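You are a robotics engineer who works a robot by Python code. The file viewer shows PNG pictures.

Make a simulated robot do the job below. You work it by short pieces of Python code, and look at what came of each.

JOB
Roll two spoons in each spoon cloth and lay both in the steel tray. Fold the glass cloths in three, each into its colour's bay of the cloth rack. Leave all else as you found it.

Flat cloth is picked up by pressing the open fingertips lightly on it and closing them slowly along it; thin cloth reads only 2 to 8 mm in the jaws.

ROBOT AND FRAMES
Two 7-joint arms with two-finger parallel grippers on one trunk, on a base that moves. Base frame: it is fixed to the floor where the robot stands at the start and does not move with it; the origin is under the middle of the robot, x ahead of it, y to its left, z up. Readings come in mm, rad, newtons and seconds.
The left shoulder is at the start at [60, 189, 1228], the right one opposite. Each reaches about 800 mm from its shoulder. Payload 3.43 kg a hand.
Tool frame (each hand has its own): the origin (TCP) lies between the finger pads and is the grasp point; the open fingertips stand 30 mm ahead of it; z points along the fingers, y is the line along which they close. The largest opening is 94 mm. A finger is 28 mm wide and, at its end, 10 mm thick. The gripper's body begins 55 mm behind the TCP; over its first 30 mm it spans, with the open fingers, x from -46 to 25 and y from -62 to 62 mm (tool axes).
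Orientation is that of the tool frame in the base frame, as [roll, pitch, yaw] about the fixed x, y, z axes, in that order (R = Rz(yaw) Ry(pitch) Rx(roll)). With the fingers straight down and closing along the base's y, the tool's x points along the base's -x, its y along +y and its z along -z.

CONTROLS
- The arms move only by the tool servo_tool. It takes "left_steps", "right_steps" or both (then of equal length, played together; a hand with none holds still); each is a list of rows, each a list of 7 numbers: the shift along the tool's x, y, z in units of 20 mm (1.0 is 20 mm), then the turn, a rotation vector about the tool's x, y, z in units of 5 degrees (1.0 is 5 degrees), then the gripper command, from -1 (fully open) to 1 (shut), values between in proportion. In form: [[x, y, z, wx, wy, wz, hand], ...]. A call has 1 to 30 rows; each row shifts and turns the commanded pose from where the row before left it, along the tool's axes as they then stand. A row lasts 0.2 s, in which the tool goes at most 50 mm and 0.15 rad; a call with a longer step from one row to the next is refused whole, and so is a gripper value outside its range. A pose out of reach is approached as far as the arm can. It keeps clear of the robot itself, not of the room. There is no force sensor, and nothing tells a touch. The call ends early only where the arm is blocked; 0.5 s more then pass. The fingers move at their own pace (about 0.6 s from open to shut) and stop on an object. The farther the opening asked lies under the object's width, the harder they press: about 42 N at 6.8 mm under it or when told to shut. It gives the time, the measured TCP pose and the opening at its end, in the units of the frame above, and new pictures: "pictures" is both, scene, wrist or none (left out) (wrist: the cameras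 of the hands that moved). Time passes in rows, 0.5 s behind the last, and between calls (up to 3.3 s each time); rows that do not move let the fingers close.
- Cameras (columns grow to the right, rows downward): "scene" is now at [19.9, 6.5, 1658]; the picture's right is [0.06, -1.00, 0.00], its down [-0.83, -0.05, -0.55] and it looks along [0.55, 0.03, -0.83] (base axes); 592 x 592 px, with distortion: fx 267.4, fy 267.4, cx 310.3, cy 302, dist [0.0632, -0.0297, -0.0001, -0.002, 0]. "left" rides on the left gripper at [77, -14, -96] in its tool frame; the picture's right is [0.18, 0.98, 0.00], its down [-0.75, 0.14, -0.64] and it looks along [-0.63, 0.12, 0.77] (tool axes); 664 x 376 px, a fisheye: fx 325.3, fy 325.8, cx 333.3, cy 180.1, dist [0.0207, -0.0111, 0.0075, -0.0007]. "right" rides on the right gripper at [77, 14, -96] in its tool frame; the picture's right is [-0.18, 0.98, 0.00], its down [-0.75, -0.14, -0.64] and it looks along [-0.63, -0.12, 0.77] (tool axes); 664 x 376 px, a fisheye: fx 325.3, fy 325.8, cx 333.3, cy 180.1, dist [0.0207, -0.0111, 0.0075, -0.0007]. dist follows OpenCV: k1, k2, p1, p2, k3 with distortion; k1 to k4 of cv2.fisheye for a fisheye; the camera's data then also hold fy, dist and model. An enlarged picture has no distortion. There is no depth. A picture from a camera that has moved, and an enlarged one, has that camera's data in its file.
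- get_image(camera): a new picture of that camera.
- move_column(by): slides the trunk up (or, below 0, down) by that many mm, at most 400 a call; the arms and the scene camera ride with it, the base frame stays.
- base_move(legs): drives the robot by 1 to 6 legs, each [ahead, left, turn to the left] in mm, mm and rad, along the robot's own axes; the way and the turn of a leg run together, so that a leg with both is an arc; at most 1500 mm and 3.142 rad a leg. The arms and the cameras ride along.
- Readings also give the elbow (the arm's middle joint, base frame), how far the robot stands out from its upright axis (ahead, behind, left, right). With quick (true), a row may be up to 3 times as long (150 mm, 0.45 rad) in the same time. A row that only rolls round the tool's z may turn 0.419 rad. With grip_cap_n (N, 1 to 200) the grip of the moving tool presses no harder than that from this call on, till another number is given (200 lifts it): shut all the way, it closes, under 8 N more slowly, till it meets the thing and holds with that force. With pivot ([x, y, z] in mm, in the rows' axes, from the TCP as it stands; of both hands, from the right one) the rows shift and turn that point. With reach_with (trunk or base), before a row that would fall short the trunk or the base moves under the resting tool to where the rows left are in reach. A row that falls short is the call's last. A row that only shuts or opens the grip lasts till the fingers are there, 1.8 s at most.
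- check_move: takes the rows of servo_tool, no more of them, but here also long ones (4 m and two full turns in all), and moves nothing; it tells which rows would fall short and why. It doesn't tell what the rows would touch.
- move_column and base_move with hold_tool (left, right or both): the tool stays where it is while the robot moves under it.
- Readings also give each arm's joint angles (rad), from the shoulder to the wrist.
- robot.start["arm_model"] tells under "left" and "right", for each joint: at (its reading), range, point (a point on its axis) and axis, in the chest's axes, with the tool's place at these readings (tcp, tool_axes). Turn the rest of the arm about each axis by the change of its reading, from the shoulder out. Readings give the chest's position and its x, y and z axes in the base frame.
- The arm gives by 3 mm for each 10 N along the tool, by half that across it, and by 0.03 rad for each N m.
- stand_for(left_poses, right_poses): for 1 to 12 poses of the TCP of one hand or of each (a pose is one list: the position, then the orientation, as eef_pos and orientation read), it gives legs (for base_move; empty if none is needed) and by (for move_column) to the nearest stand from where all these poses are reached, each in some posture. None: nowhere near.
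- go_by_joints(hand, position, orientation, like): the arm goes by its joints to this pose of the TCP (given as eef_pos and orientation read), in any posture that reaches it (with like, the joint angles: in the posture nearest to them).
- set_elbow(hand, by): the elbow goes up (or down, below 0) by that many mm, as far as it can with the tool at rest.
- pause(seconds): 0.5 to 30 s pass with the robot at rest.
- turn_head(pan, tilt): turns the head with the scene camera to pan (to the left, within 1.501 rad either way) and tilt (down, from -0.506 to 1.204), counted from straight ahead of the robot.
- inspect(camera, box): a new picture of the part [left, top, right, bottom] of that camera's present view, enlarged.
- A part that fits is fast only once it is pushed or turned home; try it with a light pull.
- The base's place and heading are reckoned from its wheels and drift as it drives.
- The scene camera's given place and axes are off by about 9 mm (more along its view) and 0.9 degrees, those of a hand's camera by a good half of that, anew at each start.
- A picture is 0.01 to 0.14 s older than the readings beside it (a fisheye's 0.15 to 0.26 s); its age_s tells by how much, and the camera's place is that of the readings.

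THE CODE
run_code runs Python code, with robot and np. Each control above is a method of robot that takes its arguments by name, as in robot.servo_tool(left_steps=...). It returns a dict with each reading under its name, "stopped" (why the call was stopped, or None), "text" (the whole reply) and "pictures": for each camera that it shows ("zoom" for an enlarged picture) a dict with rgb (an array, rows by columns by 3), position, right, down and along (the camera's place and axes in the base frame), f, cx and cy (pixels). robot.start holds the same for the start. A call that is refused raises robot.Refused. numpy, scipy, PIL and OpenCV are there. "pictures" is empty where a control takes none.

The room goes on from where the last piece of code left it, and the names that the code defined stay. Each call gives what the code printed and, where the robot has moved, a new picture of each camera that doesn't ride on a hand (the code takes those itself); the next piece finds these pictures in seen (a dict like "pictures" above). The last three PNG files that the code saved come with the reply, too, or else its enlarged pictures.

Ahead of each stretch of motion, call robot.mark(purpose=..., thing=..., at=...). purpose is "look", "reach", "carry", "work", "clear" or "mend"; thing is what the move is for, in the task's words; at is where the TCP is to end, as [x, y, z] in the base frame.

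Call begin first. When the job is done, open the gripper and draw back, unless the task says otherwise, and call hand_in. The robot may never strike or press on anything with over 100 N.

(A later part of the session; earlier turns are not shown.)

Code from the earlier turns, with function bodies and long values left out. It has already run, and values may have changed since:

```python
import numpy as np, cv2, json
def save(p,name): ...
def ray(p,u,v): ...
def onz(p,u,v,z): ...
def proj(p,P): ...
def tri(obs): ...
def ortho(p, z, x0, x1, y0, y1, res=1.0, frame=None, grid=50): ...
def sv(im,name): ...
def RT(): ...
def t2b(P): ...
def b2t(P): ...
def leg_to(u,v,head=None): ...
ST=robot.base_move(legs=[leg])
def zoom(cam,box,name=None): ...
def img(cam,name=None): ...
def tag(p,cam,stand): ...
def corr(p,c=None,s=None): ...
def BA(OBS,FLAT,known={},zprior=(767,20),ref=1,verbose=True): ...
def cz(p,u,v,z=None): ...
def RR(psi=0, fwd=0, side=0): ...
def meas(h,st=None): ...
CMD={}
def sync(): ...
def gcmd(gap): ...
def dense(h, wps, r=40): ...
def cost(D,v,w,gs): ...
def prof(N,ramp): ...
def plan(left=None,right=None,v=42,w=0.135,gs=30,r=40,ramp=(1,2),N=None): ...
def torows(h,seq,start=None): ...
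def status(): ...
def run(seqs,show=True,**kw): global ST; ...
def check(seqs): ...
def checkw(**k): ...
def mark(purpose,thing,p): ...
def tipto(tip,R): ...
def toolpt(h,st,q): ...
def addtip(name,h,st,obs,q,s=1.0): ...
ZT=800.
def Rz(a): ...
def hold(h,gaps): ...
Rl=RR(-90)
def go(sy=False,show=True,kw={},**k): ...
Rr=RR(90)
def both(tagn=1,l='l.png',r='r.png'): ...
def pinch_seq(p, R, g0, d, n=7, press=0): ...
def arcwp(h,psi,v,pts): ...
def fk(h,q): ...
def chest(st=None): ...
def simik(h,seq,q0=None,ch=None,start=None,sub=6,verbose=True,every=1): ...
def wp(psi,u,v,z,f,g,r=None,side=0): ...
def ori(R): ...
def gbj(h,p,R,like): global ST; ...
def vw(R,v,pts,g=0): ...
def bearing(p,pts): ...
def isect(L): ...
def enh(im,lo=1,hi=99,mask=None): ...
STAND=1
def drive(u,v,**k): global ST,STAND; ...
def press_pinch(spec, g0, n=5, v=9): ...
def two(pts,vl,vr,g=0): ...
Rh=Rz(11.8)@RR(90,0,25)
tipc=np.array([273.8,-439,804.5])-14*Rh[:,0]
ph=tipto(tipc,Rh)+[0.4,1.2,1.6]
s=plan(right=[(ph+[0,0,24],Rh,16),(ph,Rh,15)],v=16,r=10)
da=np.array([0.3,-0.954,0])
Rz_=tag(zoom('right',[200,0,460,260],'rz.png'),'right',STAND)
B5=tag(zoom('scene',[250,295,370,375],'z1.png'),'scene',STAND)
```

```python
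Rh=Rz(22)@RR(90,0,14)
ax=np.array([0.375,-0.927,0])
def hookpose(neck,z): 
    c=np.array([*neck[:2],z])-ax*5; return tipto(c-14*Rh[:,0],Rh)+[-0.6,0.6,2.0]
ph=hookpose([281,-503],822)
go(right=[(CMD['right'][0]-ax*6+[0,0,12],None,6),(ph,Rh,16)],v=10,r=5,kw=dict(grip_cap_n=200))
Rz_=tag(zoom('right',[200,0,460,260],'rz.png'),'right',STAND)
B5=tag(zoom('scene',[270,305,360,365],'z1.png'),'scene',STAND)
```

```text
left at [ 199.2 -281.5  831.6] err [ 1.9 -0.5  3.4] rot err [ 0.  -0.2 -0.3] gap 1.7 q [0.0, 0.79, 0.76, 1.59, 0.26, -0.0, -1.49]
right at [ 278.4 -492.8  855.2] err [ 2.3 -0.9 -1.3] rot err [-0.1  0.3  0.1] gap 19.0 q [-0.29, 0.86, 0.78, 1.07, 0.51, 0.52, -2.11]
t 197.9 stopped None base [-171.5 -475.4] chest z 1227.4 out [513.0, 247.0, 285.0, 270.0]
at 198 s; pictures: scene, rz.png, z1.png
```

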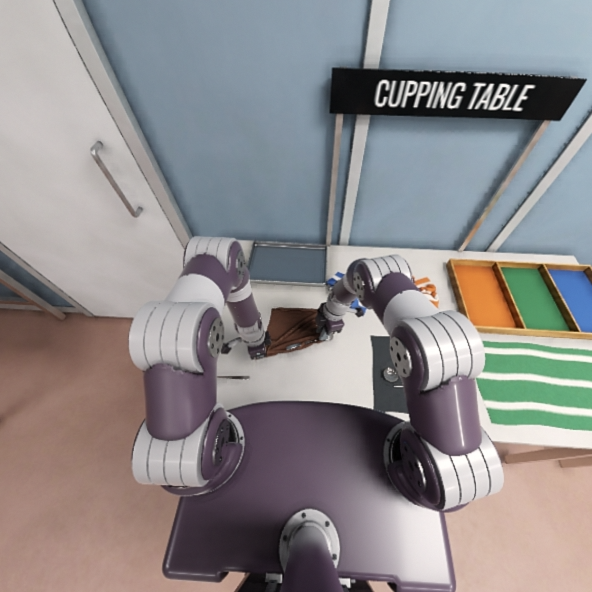

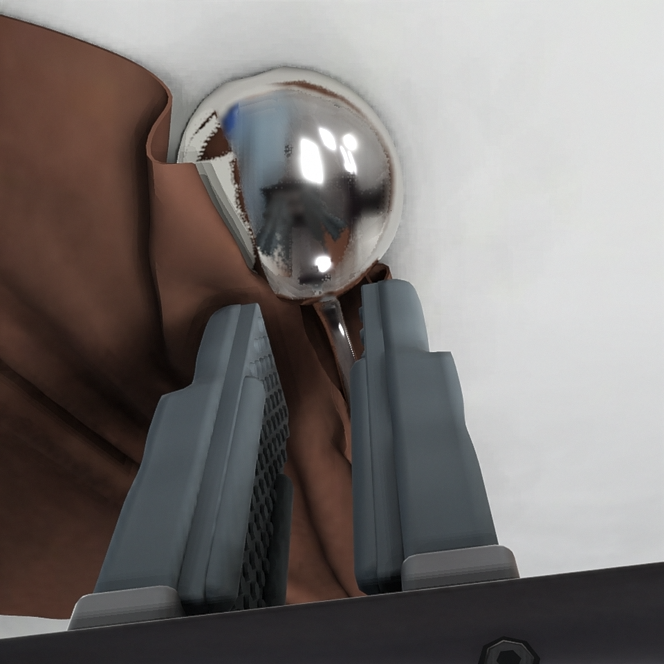

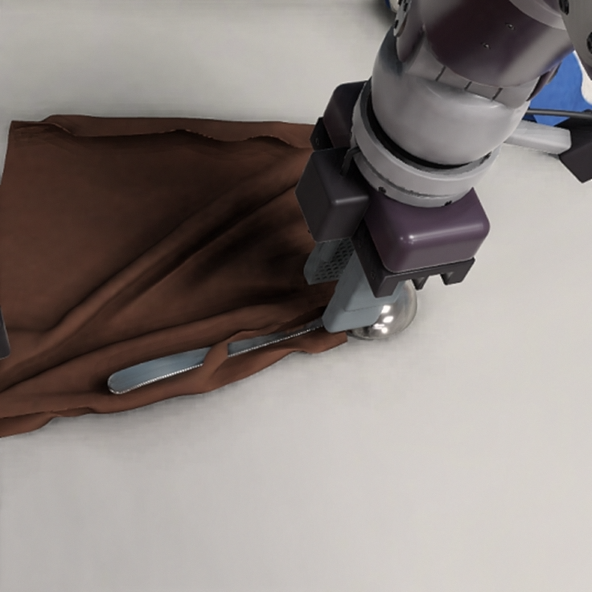

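```python
for z in (806,810,813): print(z,cz(Rz_,329,300,z),cz(Rz_,347,362,z),cz(B5,322,324,z),cz(B5,235,347,z),cz(B5,108,383,z+8))
p,R=meas('right'); print(p+R@[14,0,30],p+R@[-14,0,30])
```

```text
806 [ 273.1 -484.2  806. ] [ 264.7 -465.3  806. ] [ 271.  -481.7  806. ] [ 254.1 -435.6  806. ] [ 225.  -370.8  814. ]
810 [ 273.9 -487.5  810. ] [ 265.7 -469.2  810. ] [ 269.1 -481.6  810. ] [ 252.2 -435.8  810. ] [ 223.2 -371.3  818. ]
813 [ 274.5 -490.   813. ] [ 266.6 -472.2  813. ] [ 267.7 -481.5  813. ] [ 250.8 -435.9  813. ] [ 222.  -371.6  821. ]
[ 280.7 -498.7  822.7] [ 270.5 -473.6  829.5]
at 198 s; pictures: none, as the robot has not moved
```

```python
def hookpose(neck,z): 
    c=np.array([*neck[:2],z])-ax*5; return tipto(c-14*Rh[:,0],Rh)+[-1.8,0.8,1.4]
ph=hookpose([274,-487.5],803.3)
s=plan(right=[(ph+[0,0,16],Rh,16),(ph,Rh,15)],v=10,r=5); s['right']+=[(ph,Rh,8)]
run(s)
da=np.array([0.358,-0.934,0])
go(right=[(ph+da*100,Rh,8)],v=9)
Rz_=tag(zoom('right',[200,0,460,260],'rz.png'),'right',STAND)
B5=tag(zoom('scene',[250,295,370,375],'z1.png'),'scene',STAND)
```

```text
left at [ 199.1 -281.5  831.6] err [ 1.8 -0.5  3.4] rot err [ 0.  -0.2 -0.3] gap 1.7 q [0.0, 0.79, 0.76, 1.59, 0.26, -0.0, -1.49]
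right at [ 269.2 -477.9  834. ] err [ 1.3 -1.7 -3.2] rot err [-0.1  0.3  0.1] gap 7.7 q [-0.33, 0.92, 0.78, 1.03, 0.54, 0.49, -2.11]
t 200.9 stopped None base [-171.5 -475.4] chest z 1227.4 out [504.0, 247.0, 285.0, 272.0]
left at [ 199.3 -281.7  831.5] err [ 2.  -0.7  3.3] rot err [ 0.  -0.2 -0.3] gap 1.7 q [0.0, 0.79, 0.76, 1.59, 0.26, -0.0, -1.49]
right at [ 305.  -570.3  834.5] err [ 1.2 -0.7 -2.7] rot err [-0.1  0.3  0.1] gap 7.7 q [-0.1, 0.96, 0.75, 0.98, 0.44, 0.57, -2.24]
t 204.5 stopped None base [-171.5 -475.4] chest z 1227.4 out [542.0, 247.0, 285.0, 264.0]
at 205 s; pictures: scene, rz.png, z1.png
```

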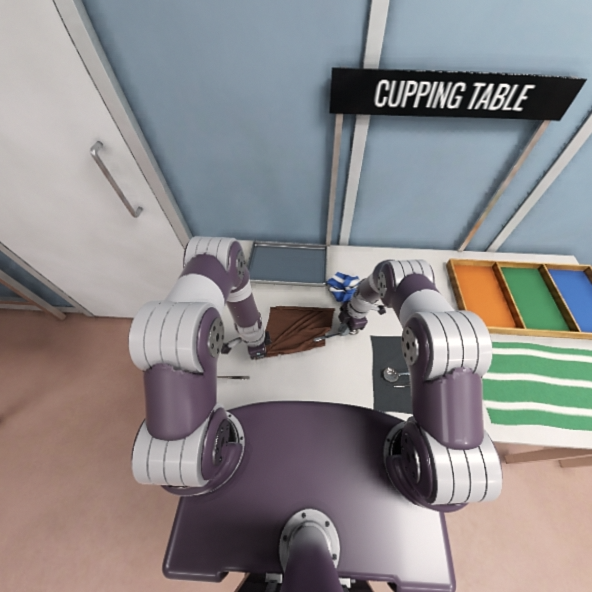

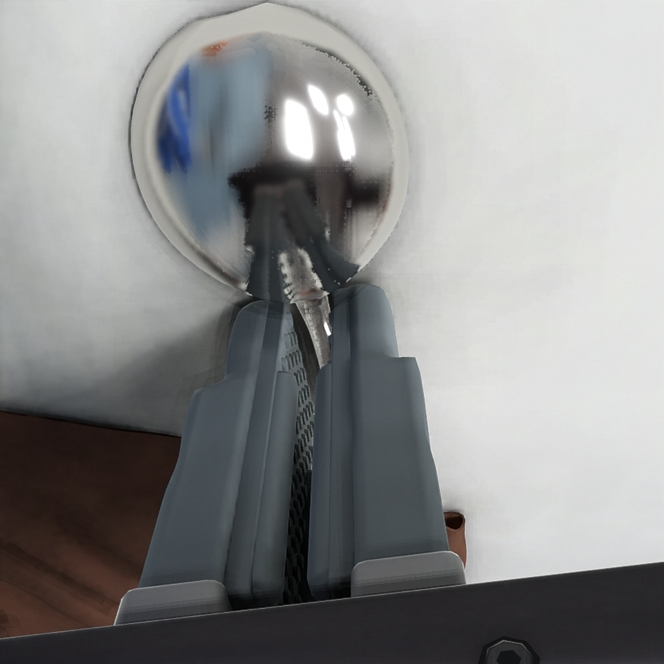

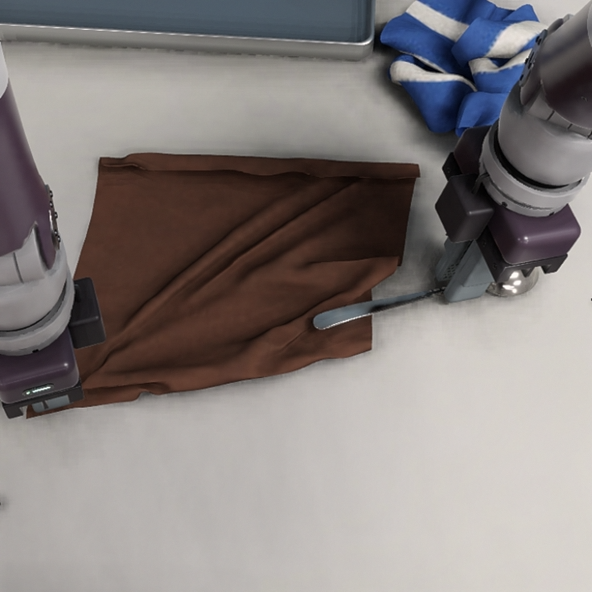

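```python
p=CMD['right'][0].copy(); pk=p-ax*3
run({'right':[(pk,Rh,8),(pk,Rh,0),(pk,Rh,0)]})
if ST['right_finger_gap']>2.5:
    Rk=Rz(55)@Rh; pk2=np.array([280,-612,p[2]+0.5])
    s=plan(right=[(pk+[0,0,18],Rh,0),(pk2+[0,0,18],Rk,0),(pk2,Rk,0)],v=18,w=0.12,r=10); simik('right',s['right'],every=3); check(s)
```

```text
left at [ 199.  -281.6  831.5] err [ 1.7 -0.6  3.3] rot err [-0.  -0.1 -0.3] gap 1.7 q [0.0, 0.79, 0.76, 1.59, 0.26, -0.0, -1.49]
right at [ 303.1 -566.7  836.1] err [ 0.5  0.1 -1.1] rot err [-0.2  0.4  0.2] gap 0.0 q [-0.11, 0.96, 0.75, 0.98, 0.44, 0.57, -2.23]
t 205.4 stopped None base [-171.5 -475.4] chest z 1227.4 out [541.0, 247.0, 285.0, 264.0]
at 205 s; pictures: scene
```

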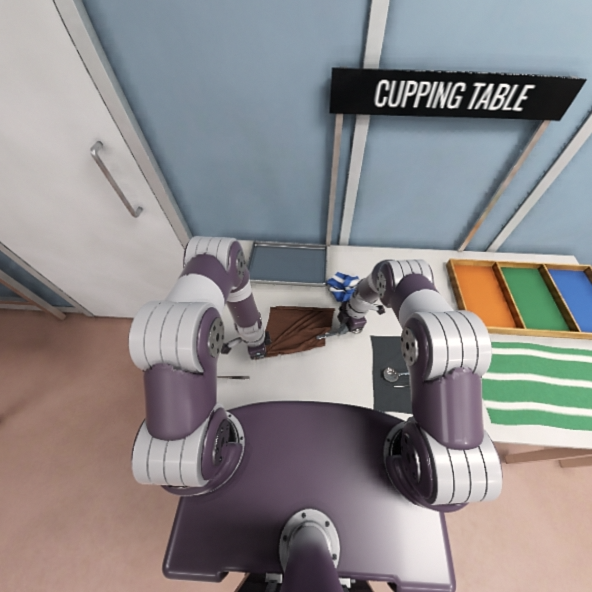

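```python
Rh2=RR(111)
bc=np.array([318.,-602,0]); gpA=bc-ax*88; print(gpA)
go(right=[(CMD['right'][0]+[0,0,22],None,10),([gpA[0],gpA[1],858],Rh2,20)],v=20,r=10)
Rz_=tag(img('right','r.png'),'right',STAND)
B5=tag(zoom('scene',[280,300,380,370],'z1.png'),'scene',STAND)
sv(np.hstack([ortho(corr(Rz_),ZT+5,220,360,-640,-440,res=0.33,frame=t2b,grid=10),ortho(corr(B5),ZT+5,220,360,-640,-440,res=0.33,frame=t2b,grid=10)]),'o.png')
```

```text
[ 285.  -520.4    0. ]
left at [ 198.8 -281.6  831.5] err [ 1.5 -0.6  3.3] rot err [-0.  -0.1 -0.3] gap 1.7 q [0.0, 0.79, 0.76, 1.59, 0.26, -0.0, -1.49]
right at [ 286.5 -519.7  856.6] err [ 1.5  0.7 -1.4] rot err [-0.  -0.1 -0. ] gap 19.7 q [-0.34, 0.84, 0.74, 1.14, -0.0, 0.41, -1.59]
t 207.2 stopped None base [-171.5 -475.5] chest z 1227.4 out [508.0, 247.0, 285.0, 272.0]
at 207 s; pictures: scene, r.png, z1.png, o.png
```

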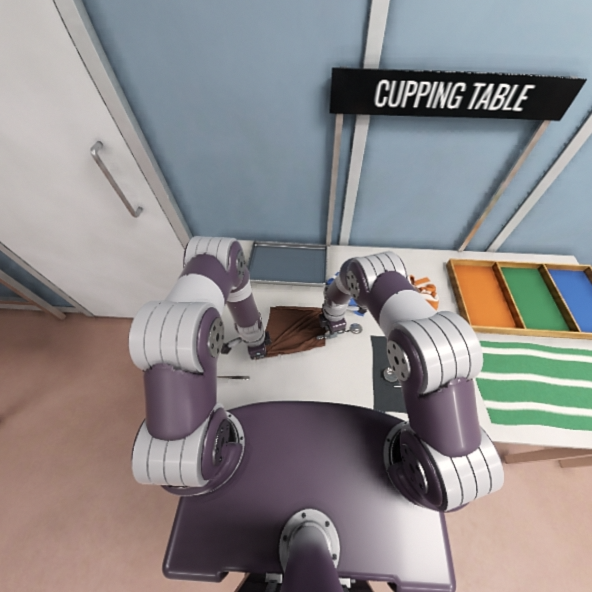

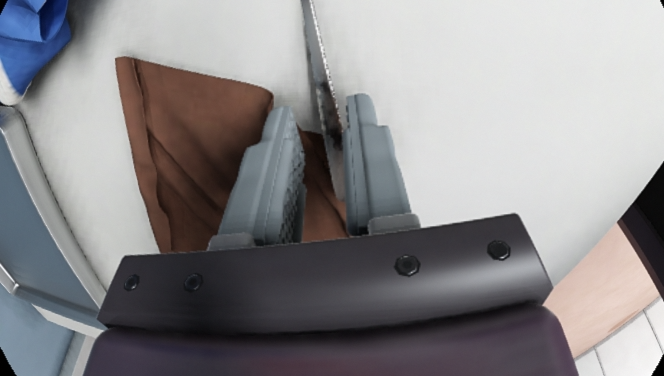

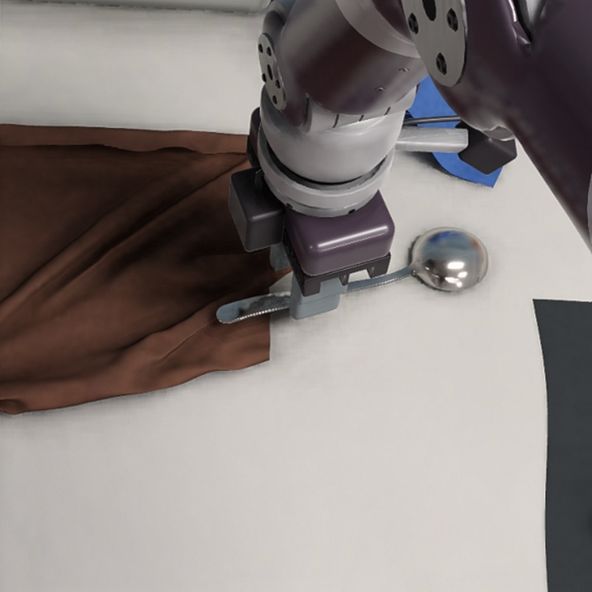

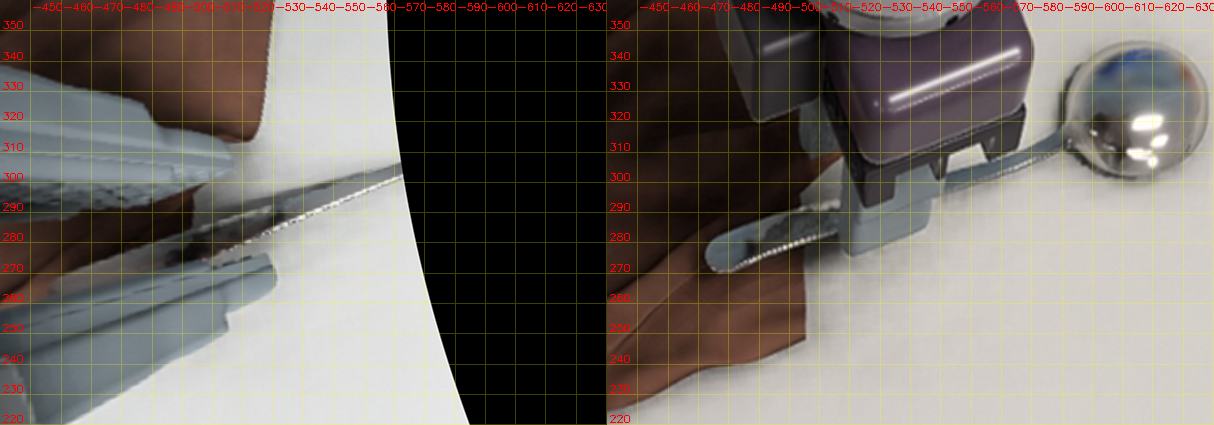

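```python
gA=np.array([287.3,-528,832.3])
s=plan(right=[(gA,Rh2,17)],v=12,ramp=(0,1)); s['right']+=[(gA,Rh2,8),(gA,Rh2,0),(gA,Rh2,0)]
run(s)
if ST['right_finger_gap']>3:
    Rk=RR(172); pk2=np.array([250,-616,833.])
    s=plan(right=[(gA+[0,0,22],Rh2,0),(pk2+[0,0,22],Rk,0),(pk2,Rk,0)],v=20,w=0.13,r=12); s['right']+=[(pk2,Rk,0),(pk2,Rk,18)]
    simik('right',s['right'],every=4)
    if 'every row' in check(s)['text']:
        run(s)
        go(right=[(pk2+[0,0,50],Rk,23),([262,-500,885],RR(115),23),([262,-485,855],RR(112),23)],v=32,r=25)
LH,RH=both(STAND,l=None)
sv(ortho(corr(RH),ZT+1,190,350,-560,-400,res=0.3,frame=t2b,grid=20),'o.png')
```

```text
left at [ 198.8 -281.6  831.5] err [ 1.5 -0.6  3.3] rot err [ 0.1 -0.1 -0.3] gap 1.7 q [0.0, 0.79, 0.76, 1.59, 0.26, -0.0, -1.49]
right at [ 288.2 -528.8  830.8] err [ 0.9 -0.8 -1.5] rot err [ 0.1 -0.1  0.1] gap 8.5 q [-0.32, 0.92, 0.74, 1.09, 0.0, 0.38, -1.62]
t 209.0 stopped None base [-171.5 -475.4] chest z 1227.4 out [510.0, 247.0, 285.0, 271.0]
r 0 [287.0, -528.0, 842.0] [-0.32, 0.89, 0.74, 1.11, -0.0, 0.4, -1.61] 
r 4 [272.0, -564.0, 855.0] [-0.25, 0.78, 0.8, 1.22, -0.0, 0.33, -2.12] 
r 8 [254.0, -606.0, 855.0] [-0.15, 0.71, 0.86, 1.31, -0.0, 0.26, -2.73] 
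r 12 [250.0, -616.0, 833.0] [-0.12, 0.78, 0.87, 1.27, -0.0, 0.22, -2.87] 
r 13 [250.0, -616.0, 833.0] [-0.12, 0.78, 0.87, 1.27, -0.0, 0.22, -2.87] 
14 rows: every row is in reach
left at [ 198.7 -281.7  831.5] err [ 1.4 -0.7  3.3] rot err [ 0.  -0.1 -0.2] gap 1.7 q [0.0, 0.79, 0.76, 1.59, 0.26, -0.0, -1.49]
right at [ 250.9 -616.   831.1] err [ 0.9 -0.  -1.9] rot err [-0.1  0.2 -0.1] gap 18.0 q [-0.12, 0.78, 0.86, 1.28, -0.01, 0.22, -2.86]
t 212.1 stopped None base [-171.5 -475.4] chest z 1227.4 out [520.0, 247.0, 285.0, 264.0]
left at [ 200.2 -281.2  831.7] err [ 2.9 -0.2  3.5] rot err [ 0.   0.  -0.3] gap 1.7 q [0.0, 0.79, 0.76, 1.59, 0.26, -0.0, -1.49]
right at [ 261.8 -483.9  852.3] err [-0.2  1.1 -2.7] rot err [ 0.   0.1 -0. ] gap 22.0 q [-0.44, 0.84, 0.74, 1.18, 0.0, 0.38, -1.51]
t 215.1 stopped None base [-171.5 -475.5] chest z 1227.4 out [485.0, 247.0, 285.0, 276.0]
at 215 s; pictures: scene, r.png, o.png
```

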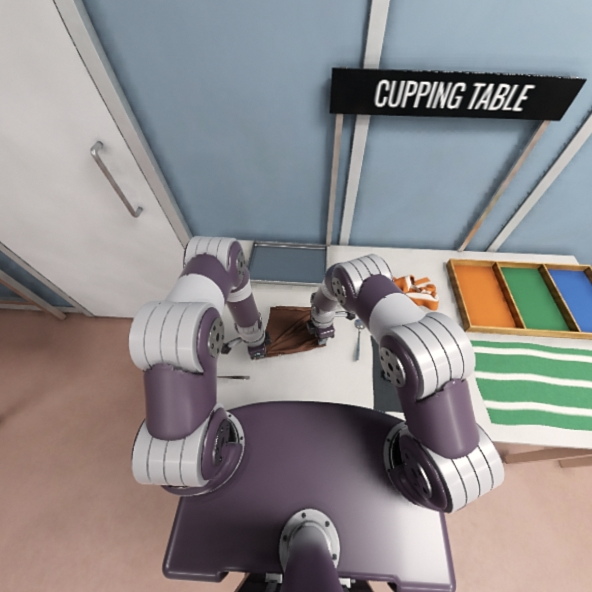

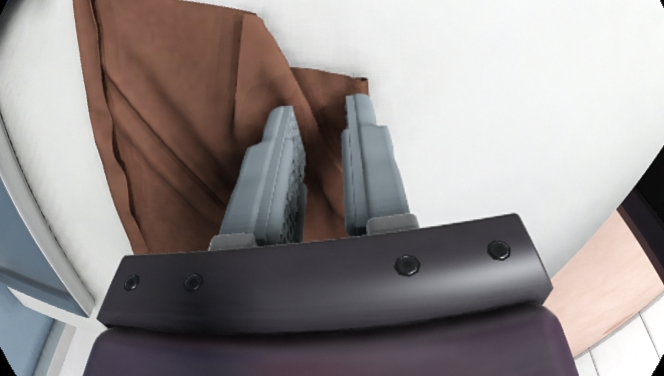

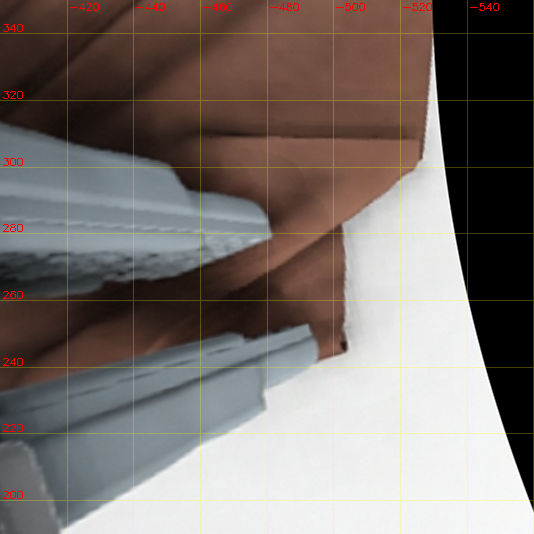

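```python
Rc=RR(102)
CMD['left']=meas('left')
ok=press_pinch({'right':([257.5,-496,831.8],Rc,[0,0,0])},19,n=4)
if ok and ST['right_finger_gap']>1.0:
    s=plan(left=[([240,-290,930],RR(-82),0),([300,-318,1095],Rl,0)],right=[([280,-508,930],RR(97),0),([300,-543,1095],Rr,0)],v=34,r=50)
    simik('left',s['left'],every=4);simik('right',s['right'],every=4)
    print([round(float(np.linalg.norm(a[0]-b[0]))) for a,b in zip(s['left'],s['right'])])
    if 'every row' in check(s)['text']: run(s)
B4=tag(zoom('scene',[240,240,380,380],'z1.png'),'scene',STAND)
LH,RH=both(STAND)
```

```text
left at [ 200.2 -281.2  831.7] err [0. 0. 0.] rot err [0. 0. 0.] gap 1.7 q [0.0, 0.79, 0.76, 1.59, 0.26, -0.0, -1.49]
right at [ 259.4 -495.5  831.7] err [ 1.9  0.5 -0.1] rot err [ 0.2 -0.3 -0.1] gap 1.3 q [-0.42, 0.88, 0.76, 1.16, 0.0, 0.33, -1.36]
t 218.5 stopped None base [-171.5 -475.4] chest z 1226.7 out [480.0, 248.0, 285.0, 275.0]
l 0 [206.0, -283.0, 847.0] [0.0, 0.86, 0.55, 1.73, 0.24, -0.0, -1.51] 
l 4 [255.0, -297.0, 971.0] [-0.04, 0.94, -0.28, 2.19, 0.0, 0.3, -1.44] 
l 8 [296.0, -316.0, 1085.0] [-0.08, 0.79, -0.41, 2.05, 0.0, 0.71, -1.49] 
l 9 [300.0, -318.0, 1095.0] [-0.08, 0.79, -0.42, 2.03, 0.0, 0.75, -1.5] 
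r 0 [261.0, -498.0, 847.0] [-0.42, 0.85, 0.75, 1.18, -0.0, 0.36, -1.34] 
r 4 [285.0, -517.0, 971.0] [-0.35, 0.54, 0.68, 1.34, -0.0, 0.57, -1.3] 
r 8 [299.0, -541.0, 1085.0] [-0.29, 0.35, 0.57, 1.4, -0.0, 0.83, -1.28] 
r 9 [300.0, -543.0, 1095.0] [-0.28, 0.34, 0.55, 1.39, -0.0, 0.86, -1.28] 
[222, 222, 222, 222, 222, 222, 223, 224, 225, 225]
10 rows: every row is in reach
left at [ 298.6 -317.6 1091. ] err [-1.4  0.4 -4. ] rot err [0.2 0.3 0.6] gap 1.7 q [-0.09, 0.5, 0.15, 1.74, -0.0, 0.75, -1.47]
right at [ 301.5 -542.5 1091.8] err [ 1.5  0.5 -3.2] rot err [ 0.1 -0.   0.2] gap 1.3 q [-0.28, 0.34, 0.55, 1.4, 0.0, 0.85, -1.29]
t 221.8 stopped None base [-171.5 -475.5] chest z 1227.3 out [520.0, 247.0, 260.0, 269.0]
at 222 s; pictures: scene, z1.png, l.png, r.png
```

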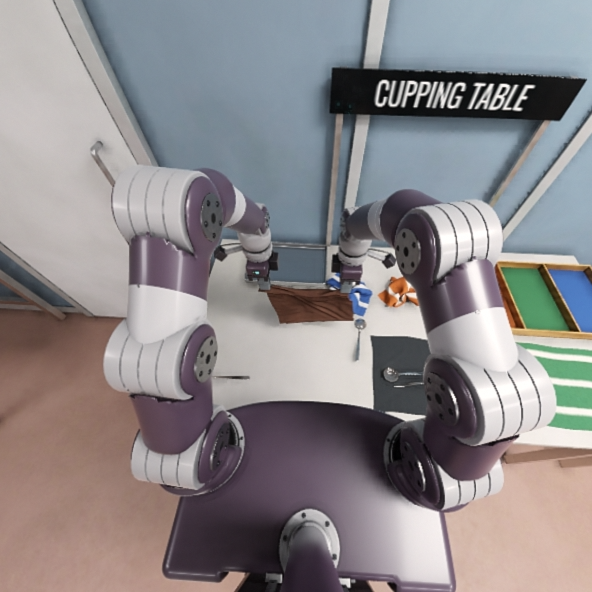

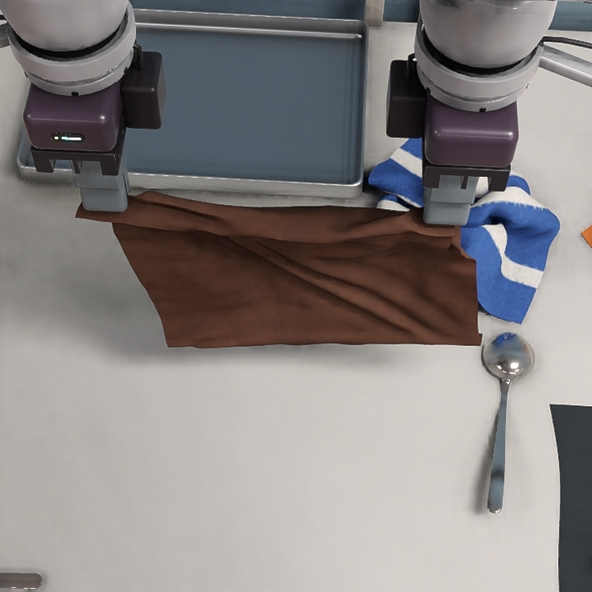

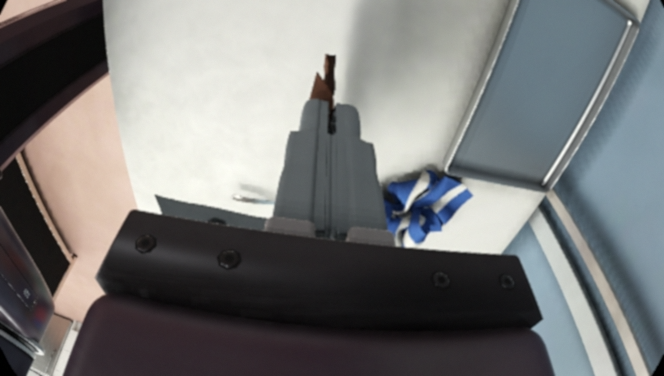

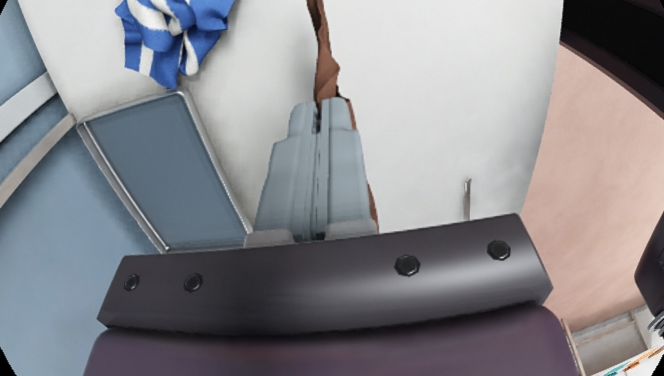

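```python
def onu(p,u,v,U):
    q=corr(p); o=b2t(q['position']); d=RT().T@ray(q,u,v); return o+d*(U-o[0])/d[0]
print(onu(B4,168,346,300),onu(B4,482,345,300),onu(B4,76,216,290),onu(B4,300,243,290))
def front(p,U,v0,v1,z0,z1,res=0.5,grid=20):
    return ortho(corr(p),U,z0,z1,v0,v1,res=res,frame=lambda P:t2b(np.c_[P[:,2],P[:,1],P[:,0]]),grid=grid)
B5=tag(zoom('scene',[258,270,368,335]),'scene',STAND)
sv(enh(front(B5,300,-600,-270,790,1100,res=0.4)),'o.png')
zoom('right',[250,0,410,160],'rz.png');zoom('left',[250,20,410,180],'lz.png');
```

```text
[ 300.  -342.5  863.4] [ 300.  -593.3  897.9] [ 290.  -296.9 1053.7] [ 290.  -448.3 1038.2]
at 224 s; pictures: o.png, rz.png, lz.png
```

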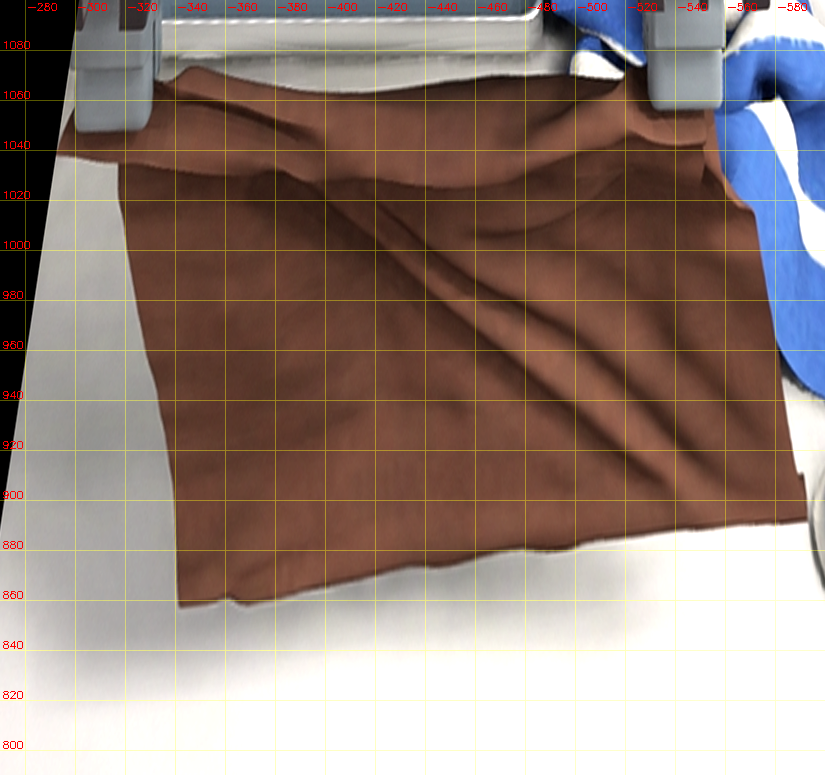

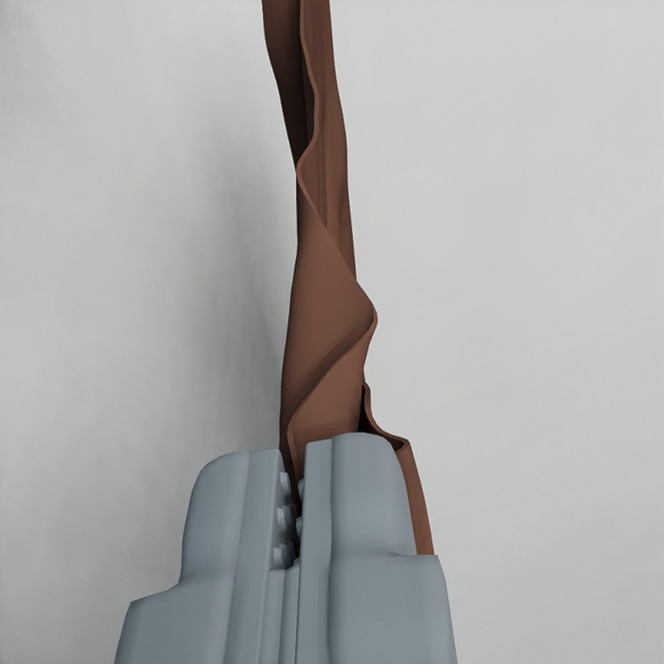

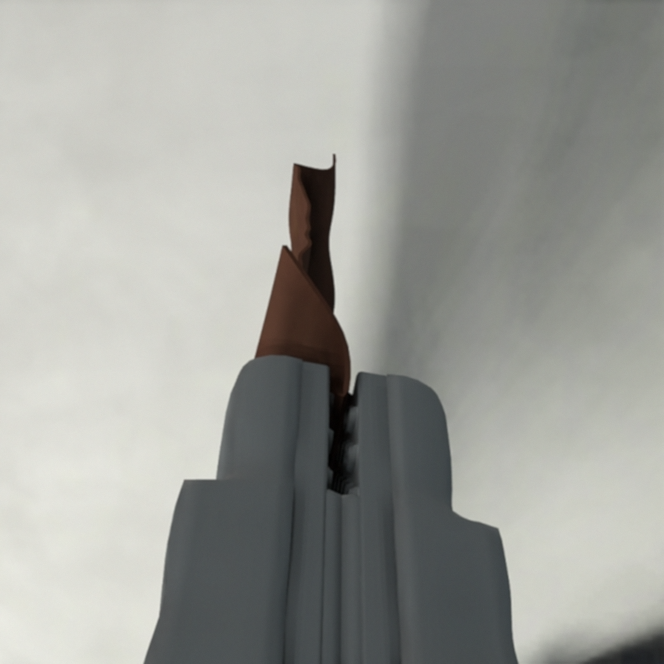

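```python
mark('mend','brown spoon cloth',[95,-300,834])
s=plan(**two([(335,14,1045,0,15),(120,14,815,0,15),(98,14,804,0,5)],-318,-543),v=28)
simik('left',s['left'],every=4);simik('right',s['right'],every=4)
if 'every row' in check(s)['text']: run(s)
B4=tag(zoom('scene',[245,305,375,415],'z1.png'),'scene',STAND)
LH,RH=both(STAND)
```

```text
l 0 [311.0, -313.0, 1088.0] [-0.07, 0.54, 0.14, 1.69, 0.0, 0.76, -1.51] 
l 4 [274.0, -304.0, 1010.0] [-0.06, 0.58, 0.27, 1.82, 0.0, 0.48, -1.52] 
l 8 [198.0, -304.0, 929.0] [-0.07, 0.63, 0.46, 1.97, 0.01, 0.09, -1.52] 
l 12 [122.0, -304.0, 848.0] [-0.09, 0.28, 1.43, 1.42, 0.17, 0.0, -1.67] 
l 14 [98.0, -304.0, 834.0] [-0.1, 0.2, 1.63, 1.32, 0.04, -0.01, -1.52] 
r 0 [311.0, -538.0, 1088.0] [-0.28, 0.39, 0.53, 1.35, -0.0, 0.86, -1.28] 
r 4 [274.0, -529.0, 1010.0] [-0.33, 0.41, 0.67, 1.45, -0.0, 0.61, -1.23] 
r 8 [198.0, -529.0, 929.0] [-0.41, 0.41, 0.87, 1.58, -0.0, 0.28, -1.15] 
r 12 [122.0, -529.0, 848.0] [-0.52, 0.47, 1.18, 1.49, -0.09, 0.01, -0.95] 
r 14 [98.0, -529.0, 834.0] [-0.57, 0.38, 1.39, 1.36, -0.11, 0.01, -0.88] 
15 rows: every row is in reach
left at [  93.7 -302.7  832.4] err [-4.3  1.3 -1.6] rot err [ 0.2 -0.   0.2] gap 1.7 q [-0.1, 0.88, 0.66, 2.01, 0.01, -0.42, -1.48]
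right at [  99.  -529.8  832.4] err [ 1.  -0.8 -1.6] rot err [ 0.1 -0.   0.2] gap 1.3 q [-0.56, 0.6, 1.07, 1.61, -0.02, -0.13, -0.99]
t 227.4 stopped None base [-171.5 -475.4] chest z 1227.1 out [407.0, 248.0, 274.0, 279.0]
at 227 s; pictures: scene, z1.png, l.png, r.png
```

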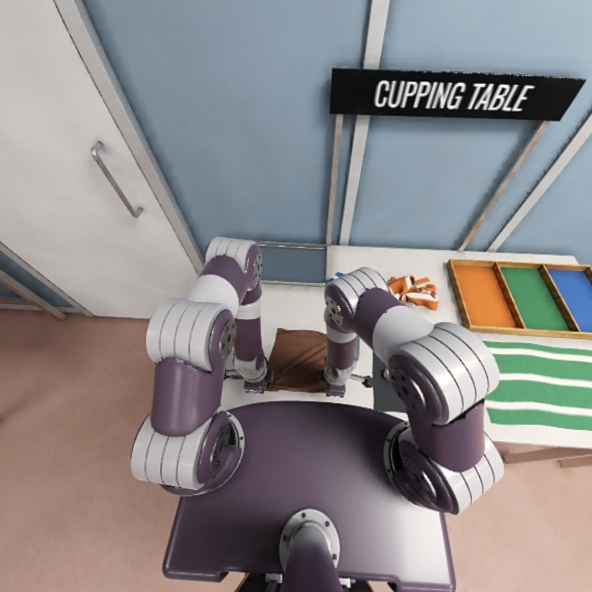

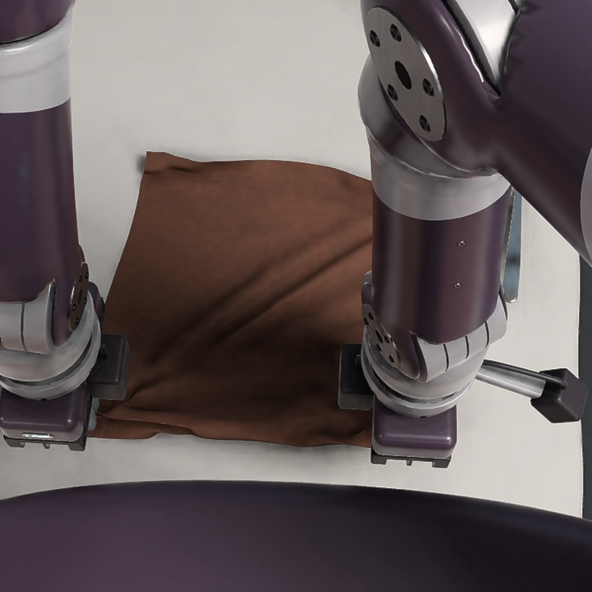

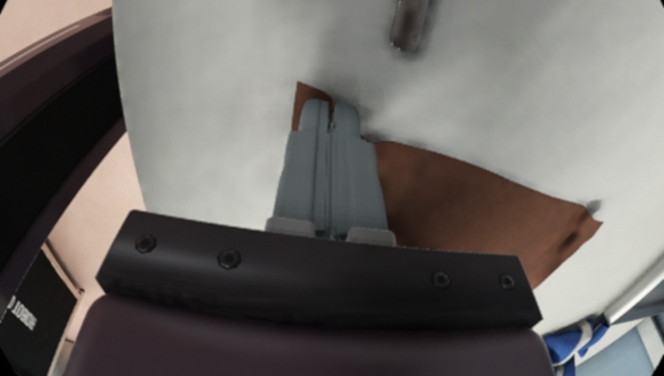

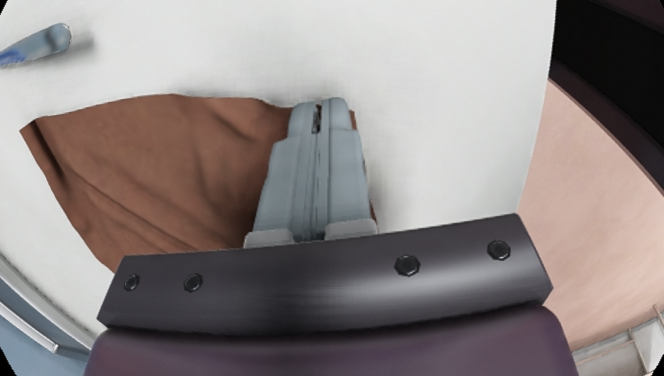

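```python
pl=CMD['left'][0]+[0,0,-2.2]; pr=CMD['right'][0]+[0,0,-2.2]
def unpinch(p,R,d,g1,n=4): return [(p,R,0)]+[(p-np.array(d,float)*(g1*i/n)/2,R,g1*i/n) for i in range(1,n+1)]
run({'left':unpinch(pl,Rl,[1,0,0],24),'right':unpinch(pr,Rr,[1,0,0],24)})
mark('mend','spoons',[110,-157,834])
s=plan(left=[(CMD['left'][0]+[0,0,45],Rl,30),([110,-170,885],Rl,34),([110,-157,870],Rl,34)],right=[(CMD['right'][0]+[0,0,45],Rr,24),([235,-610,895],RR(165),24),([250,-616,868],RR(172),24)],v=34,r=25)
simik('left',s['left'],every=4);simik('right',s['right'],every=4)
if 'every row' in check(s)['text']: run(s)
B4=tag(zoom('scene',[245,305,375,415],'z1.png'),'scene',STAND)
LH,RH=both(STAND,l=None,r=None)
sv(np.hstack([ortho(corr(LH),ZT+12,40,200,-300,-80,res=0.4,frame=t2b,grid=20),ortho(corr(RH),ZT+8,160,320,-700,-540,res=0.4,frame=t2b,grid=20)]),'o.png')
sv(ortho(corr(B4),ZT+1,50,380,-640,-260,res=0.45,frame=t2b,grid=20),'o2.png')
```

```text
left at [  84.9 -303.6  830.5] err [-1.1  0.4 -1.3] rot err [ 0.  -0.1  0.4] gap 23.7 q [-0.11, 0.88, 0.69, 2.03, 0.0, -0.46, -1.47]
right at [  87.6 -527.7  831.7] err [ 1.6  1.3 -0.1] rot err [ 0.3 -0.1  0.2] gap 24.7 q [-0.6, 0.59, 1.09, 1.63, -0.0, -0.16, -0.97]
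t 228.8 stopped None base [-171.5 -475.4] chest z 1227.1 out [407.0, 248.0, 273.0, 280.0]
l 0 [86.0, -304.0, 839.0] [-0.1, 0.85, 0.67, 2.05, -0.0, -0.43, -1.48] 
l 4 [92.0, -273.0, 879.0] [0.06, 0.72, 0.63, 2.16, -0.0, -0.36, -1.64] 
l 8 [102.0, -213.0, 882.0] [0.32, 0.72, 0.58, 2.12, -0.0, -0.28, -1.9] 
l 12 [110.0, -160.0, 874.0] [0.51, 0.77, 0.54, 2.03, -0.0, -0.2, -2.09] 
l 13 [110.0, -157.0, 870.0] [0.52, 0.78, 0.54, 2.02, -0.0, -0.19, -2.1] 
r 0 [86.0, -529.0, 848.0] [-0.6, 0.53, 1.07, 1.68, 0.0, -0.13, -0.97] 
r 4 [132.0, -554.0, 882.0] [-0.42, 0.47, 0.95, 1.74, 0.03, -0.02, -1.58] 
r 8 [192.0, -587.0, 890.0] [-0.24, 0.83, 0.33, 1.99, 0.08, -0.01, -2.33] 
r 12 [245.0, -614.0, 877.0] [-0.13, 1.18, -0.21, 2.08, -0.01, 0.09, -2.81] 
r 13 [250.0, -616.0, 868.0] [-0.12, 1.21, -0.21, 2.05, -0.01, 0.09, -2.86] 
14 rows: every row is in reach
left at [ 105.7 -157.2  867.3] err [-4.3 -0.2 -2.7] rot err [0.2 0.2 0.2] gap 34.4 q [0.52, 0.77, 0.56, 2.02, 0.02, -0.21, -2.12]
right at [ 250.4 -616.4  864.8] err [ 0.4 -0.4 -3.2] rot err [0.1 0.2 0.2] gap 24.6 q [-0.12, 1.19, -0.15, 2.02, 0.02, 0.08, -2.9]
t 232.3 stopped None base [-171.5 -475.4] chest z 1227.1 out [520.0, 247.0, 419.0, 264.0]
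at 232 s; pictures: scene, z1.png, o.png, o2.png
```

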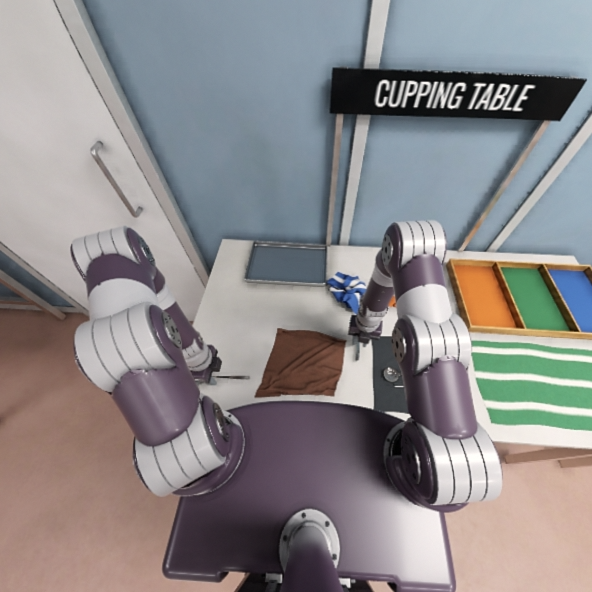

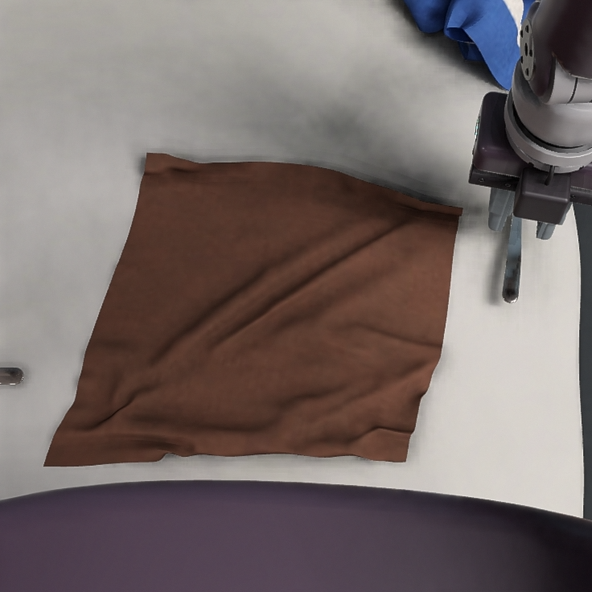

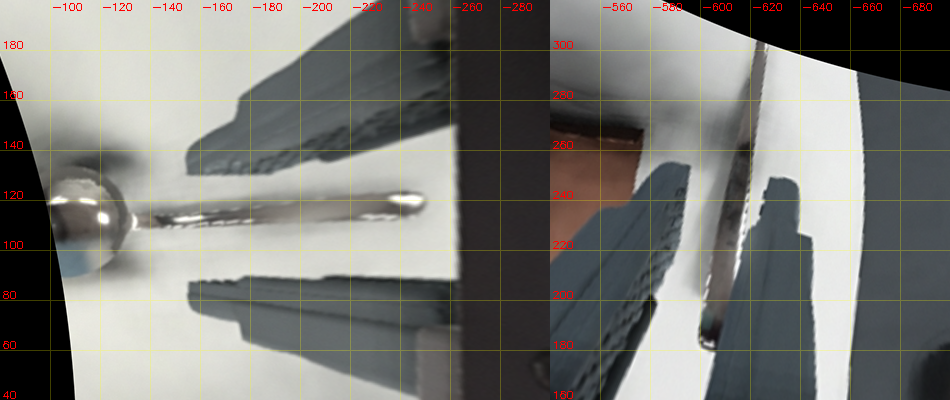

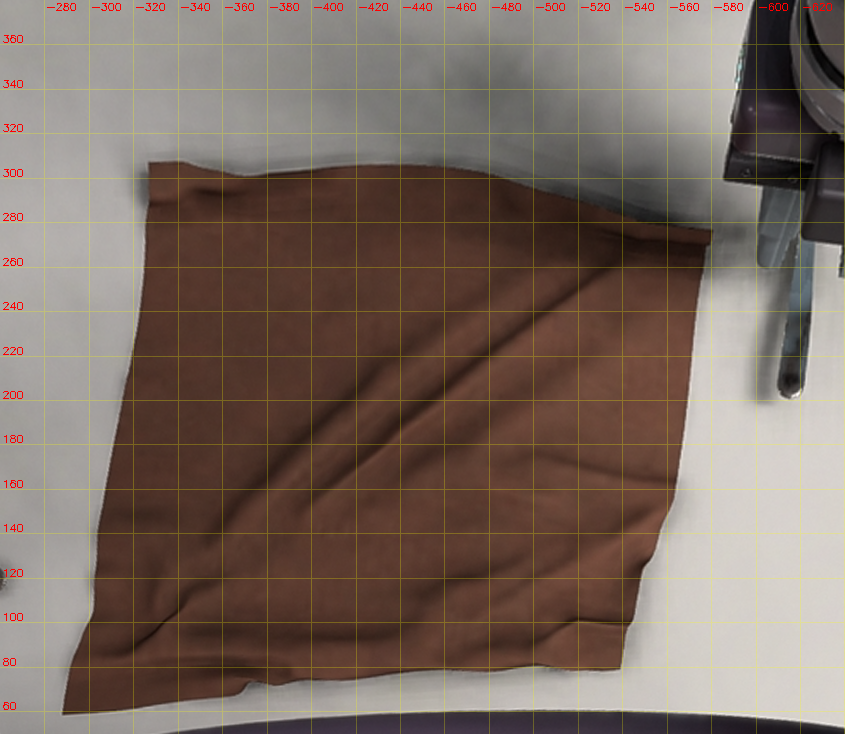

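```python
B5=tag(zoom('scene',[290,325,360,400]),'scene',STAND); sv(cv2.resize(enh(B5['rgb']),None,fx=1.6,fy=1.6,interpolation=cv2.INTER_CUBIC),'z1.png')
save(RH,'r.png')
Rz_=tag(zoom('right',[0,80,300,300]),'right',STAND); sv(enh(Rz_['rgb']),'rz.png')
```

```text
at 232 s; pictures: z1.png, r.png, rz.png
```

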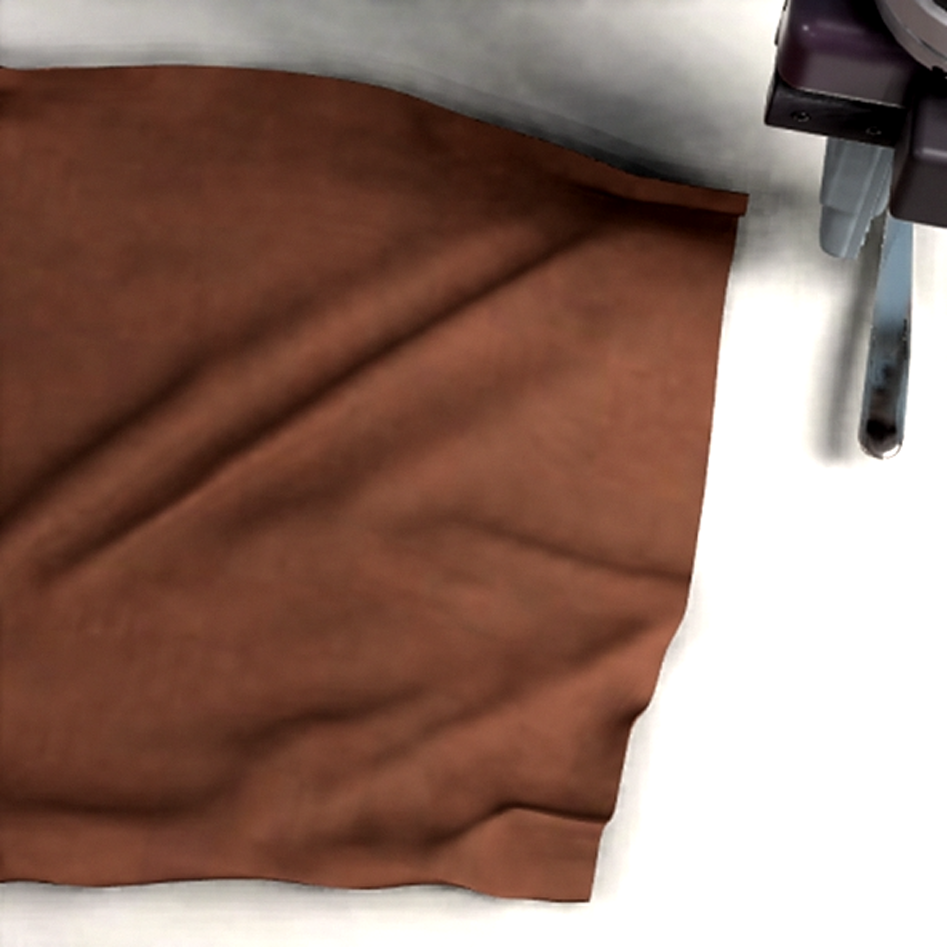

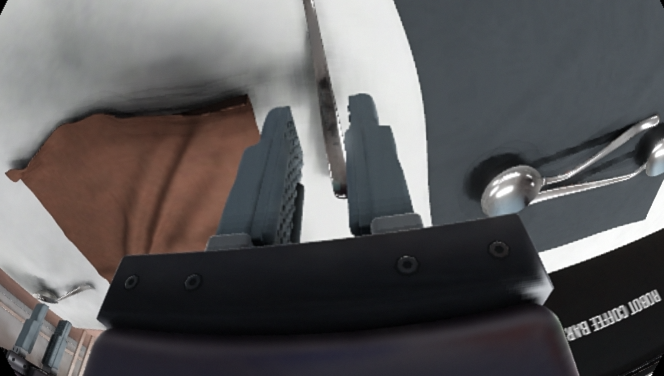

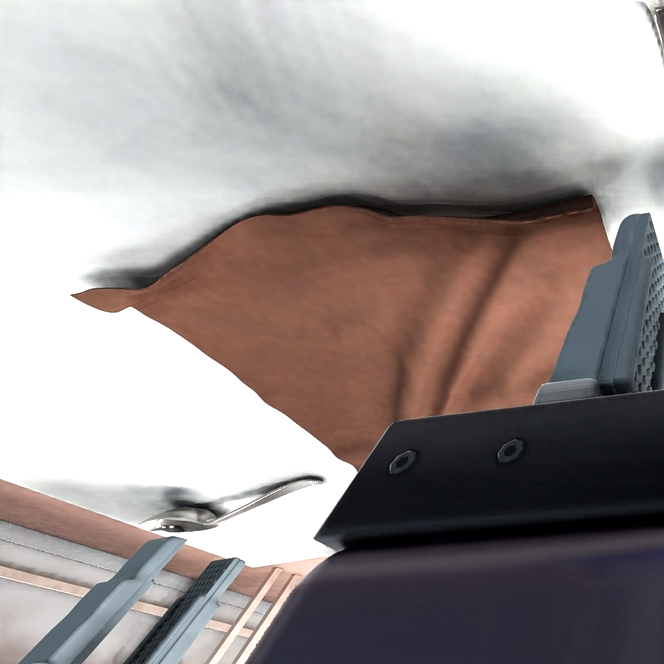

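```python
def off(h): return CMD[h][0]-meas(h)[0]
oL,oR=off('left'),off('right'); print(oL,oR)
RgB=RR(-86.5); gB=np.array([112,-158,833.8])+oL
Rk=RR(172); gA=np.array([249.5,-615.5,830.8])+oR
s=plan(left=[(gB,RgB,28)],right=[(gA,Rk,20)],v=16,ramp=(1,1))
s['left']+=[(gB,RgB,g) for g in (12,0,0)]; s['right']+=[(gA,Rk,g) for g in (10,0,0)]
run(s)
if ST['left_finger_gap']>3 and ST['right_finger_gap']>3:
    RpA=RR(89); pA=np.array([189.2,-419.6,833.6])+oR
    s=plan(right=[(gA+[0,0,45],Rk,0),(pA+[0,-15,45],RpA,0),(pA+[0,0,22],RpA,0)],left=[(gB+[0,0,40],RgB,0),(gB+[80,-10,55],RR(-90),0)],v=32,r=25)
    simik('right',s['right'],every=4)
    if 'every row' in check(s)['text']: run(s)
    B4=tag(zoom('scene',[255,315,365,405],'z1.png'),'scene',STAND)
    LH,RH=both(STAND,l=None)
```

```text
[4.3 0.2 2.7] [-0.4  0.4  3.2]
left at [ 112.7 -156.8  831. ] err [-3.6  1.1 -5.5] rot err [-0.   0.1  0.4] gap 5.2 q [0.51, 0.89, 0.58, 1.91, 0.0, -0.24, -2.03]
right at [ 249.4 -613.6  832. ] err [ 0.3  1.6 -2. ] rot err [-0.  -0.1  0.1] gap 8.8 q [-0.13, 1.28, -0.13, 1.95, -0.01, 0.04, -2.86]
t 234.5 stopped None base [-171.5 -475.4] chest z 1227.1 out [518.0, 247.0, 418.0, 264.0]
r 0 [249.0, -615.0, 850.0] [-0.13, 1.23, -0.14, 1.99, -0.01, 0.06, -2.86] 
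r 4 [232.0, -565.0, 880.0] [-0.28, 1.14, -0.14, 2.07, -0.01, 0.08, -2.31] 
r 8 [210.0, -499.0, 881.0] [-0.47, 1.14, -0.15, 2.05, -0.01, 0.1, -1.58] 
r 12 [192.0, -442.0, 879.0] [-0.63, 1.16, -0.16, 2.0, -0.0, 0.14, -0.91] 
r 14 [189.0, -419.0, 859.0] [-0.68, 1.24, -0.17, 1.92, -0.0, 0.16, -0.86] 
15 rows: every row is in reach
left at [ 193.7 -167.7  888.5] err [-2.6  0.2 -3. ] rot err [-0.2  0.2  0.1] gap 5.2 q [0.36, 0.79, 0.42, 1.87, 0.02, 0.06, -1.96]
right at [ 189.1 -417.5  856.8] err [ 0.3  1.7 -2. ] rot err [0.1 0.1 0.2] gap 8.8 q [-0.68, 1.21, -0.11, 1.89, 0.02, 0.15, -0.89]
t 238.8 stopped None base [-171.5 -475.4] chest z 1226.5 out [416.0, 247.0, 409.0, 279.0]
at 239 s; pictures: scene, z1.png, r.png
```

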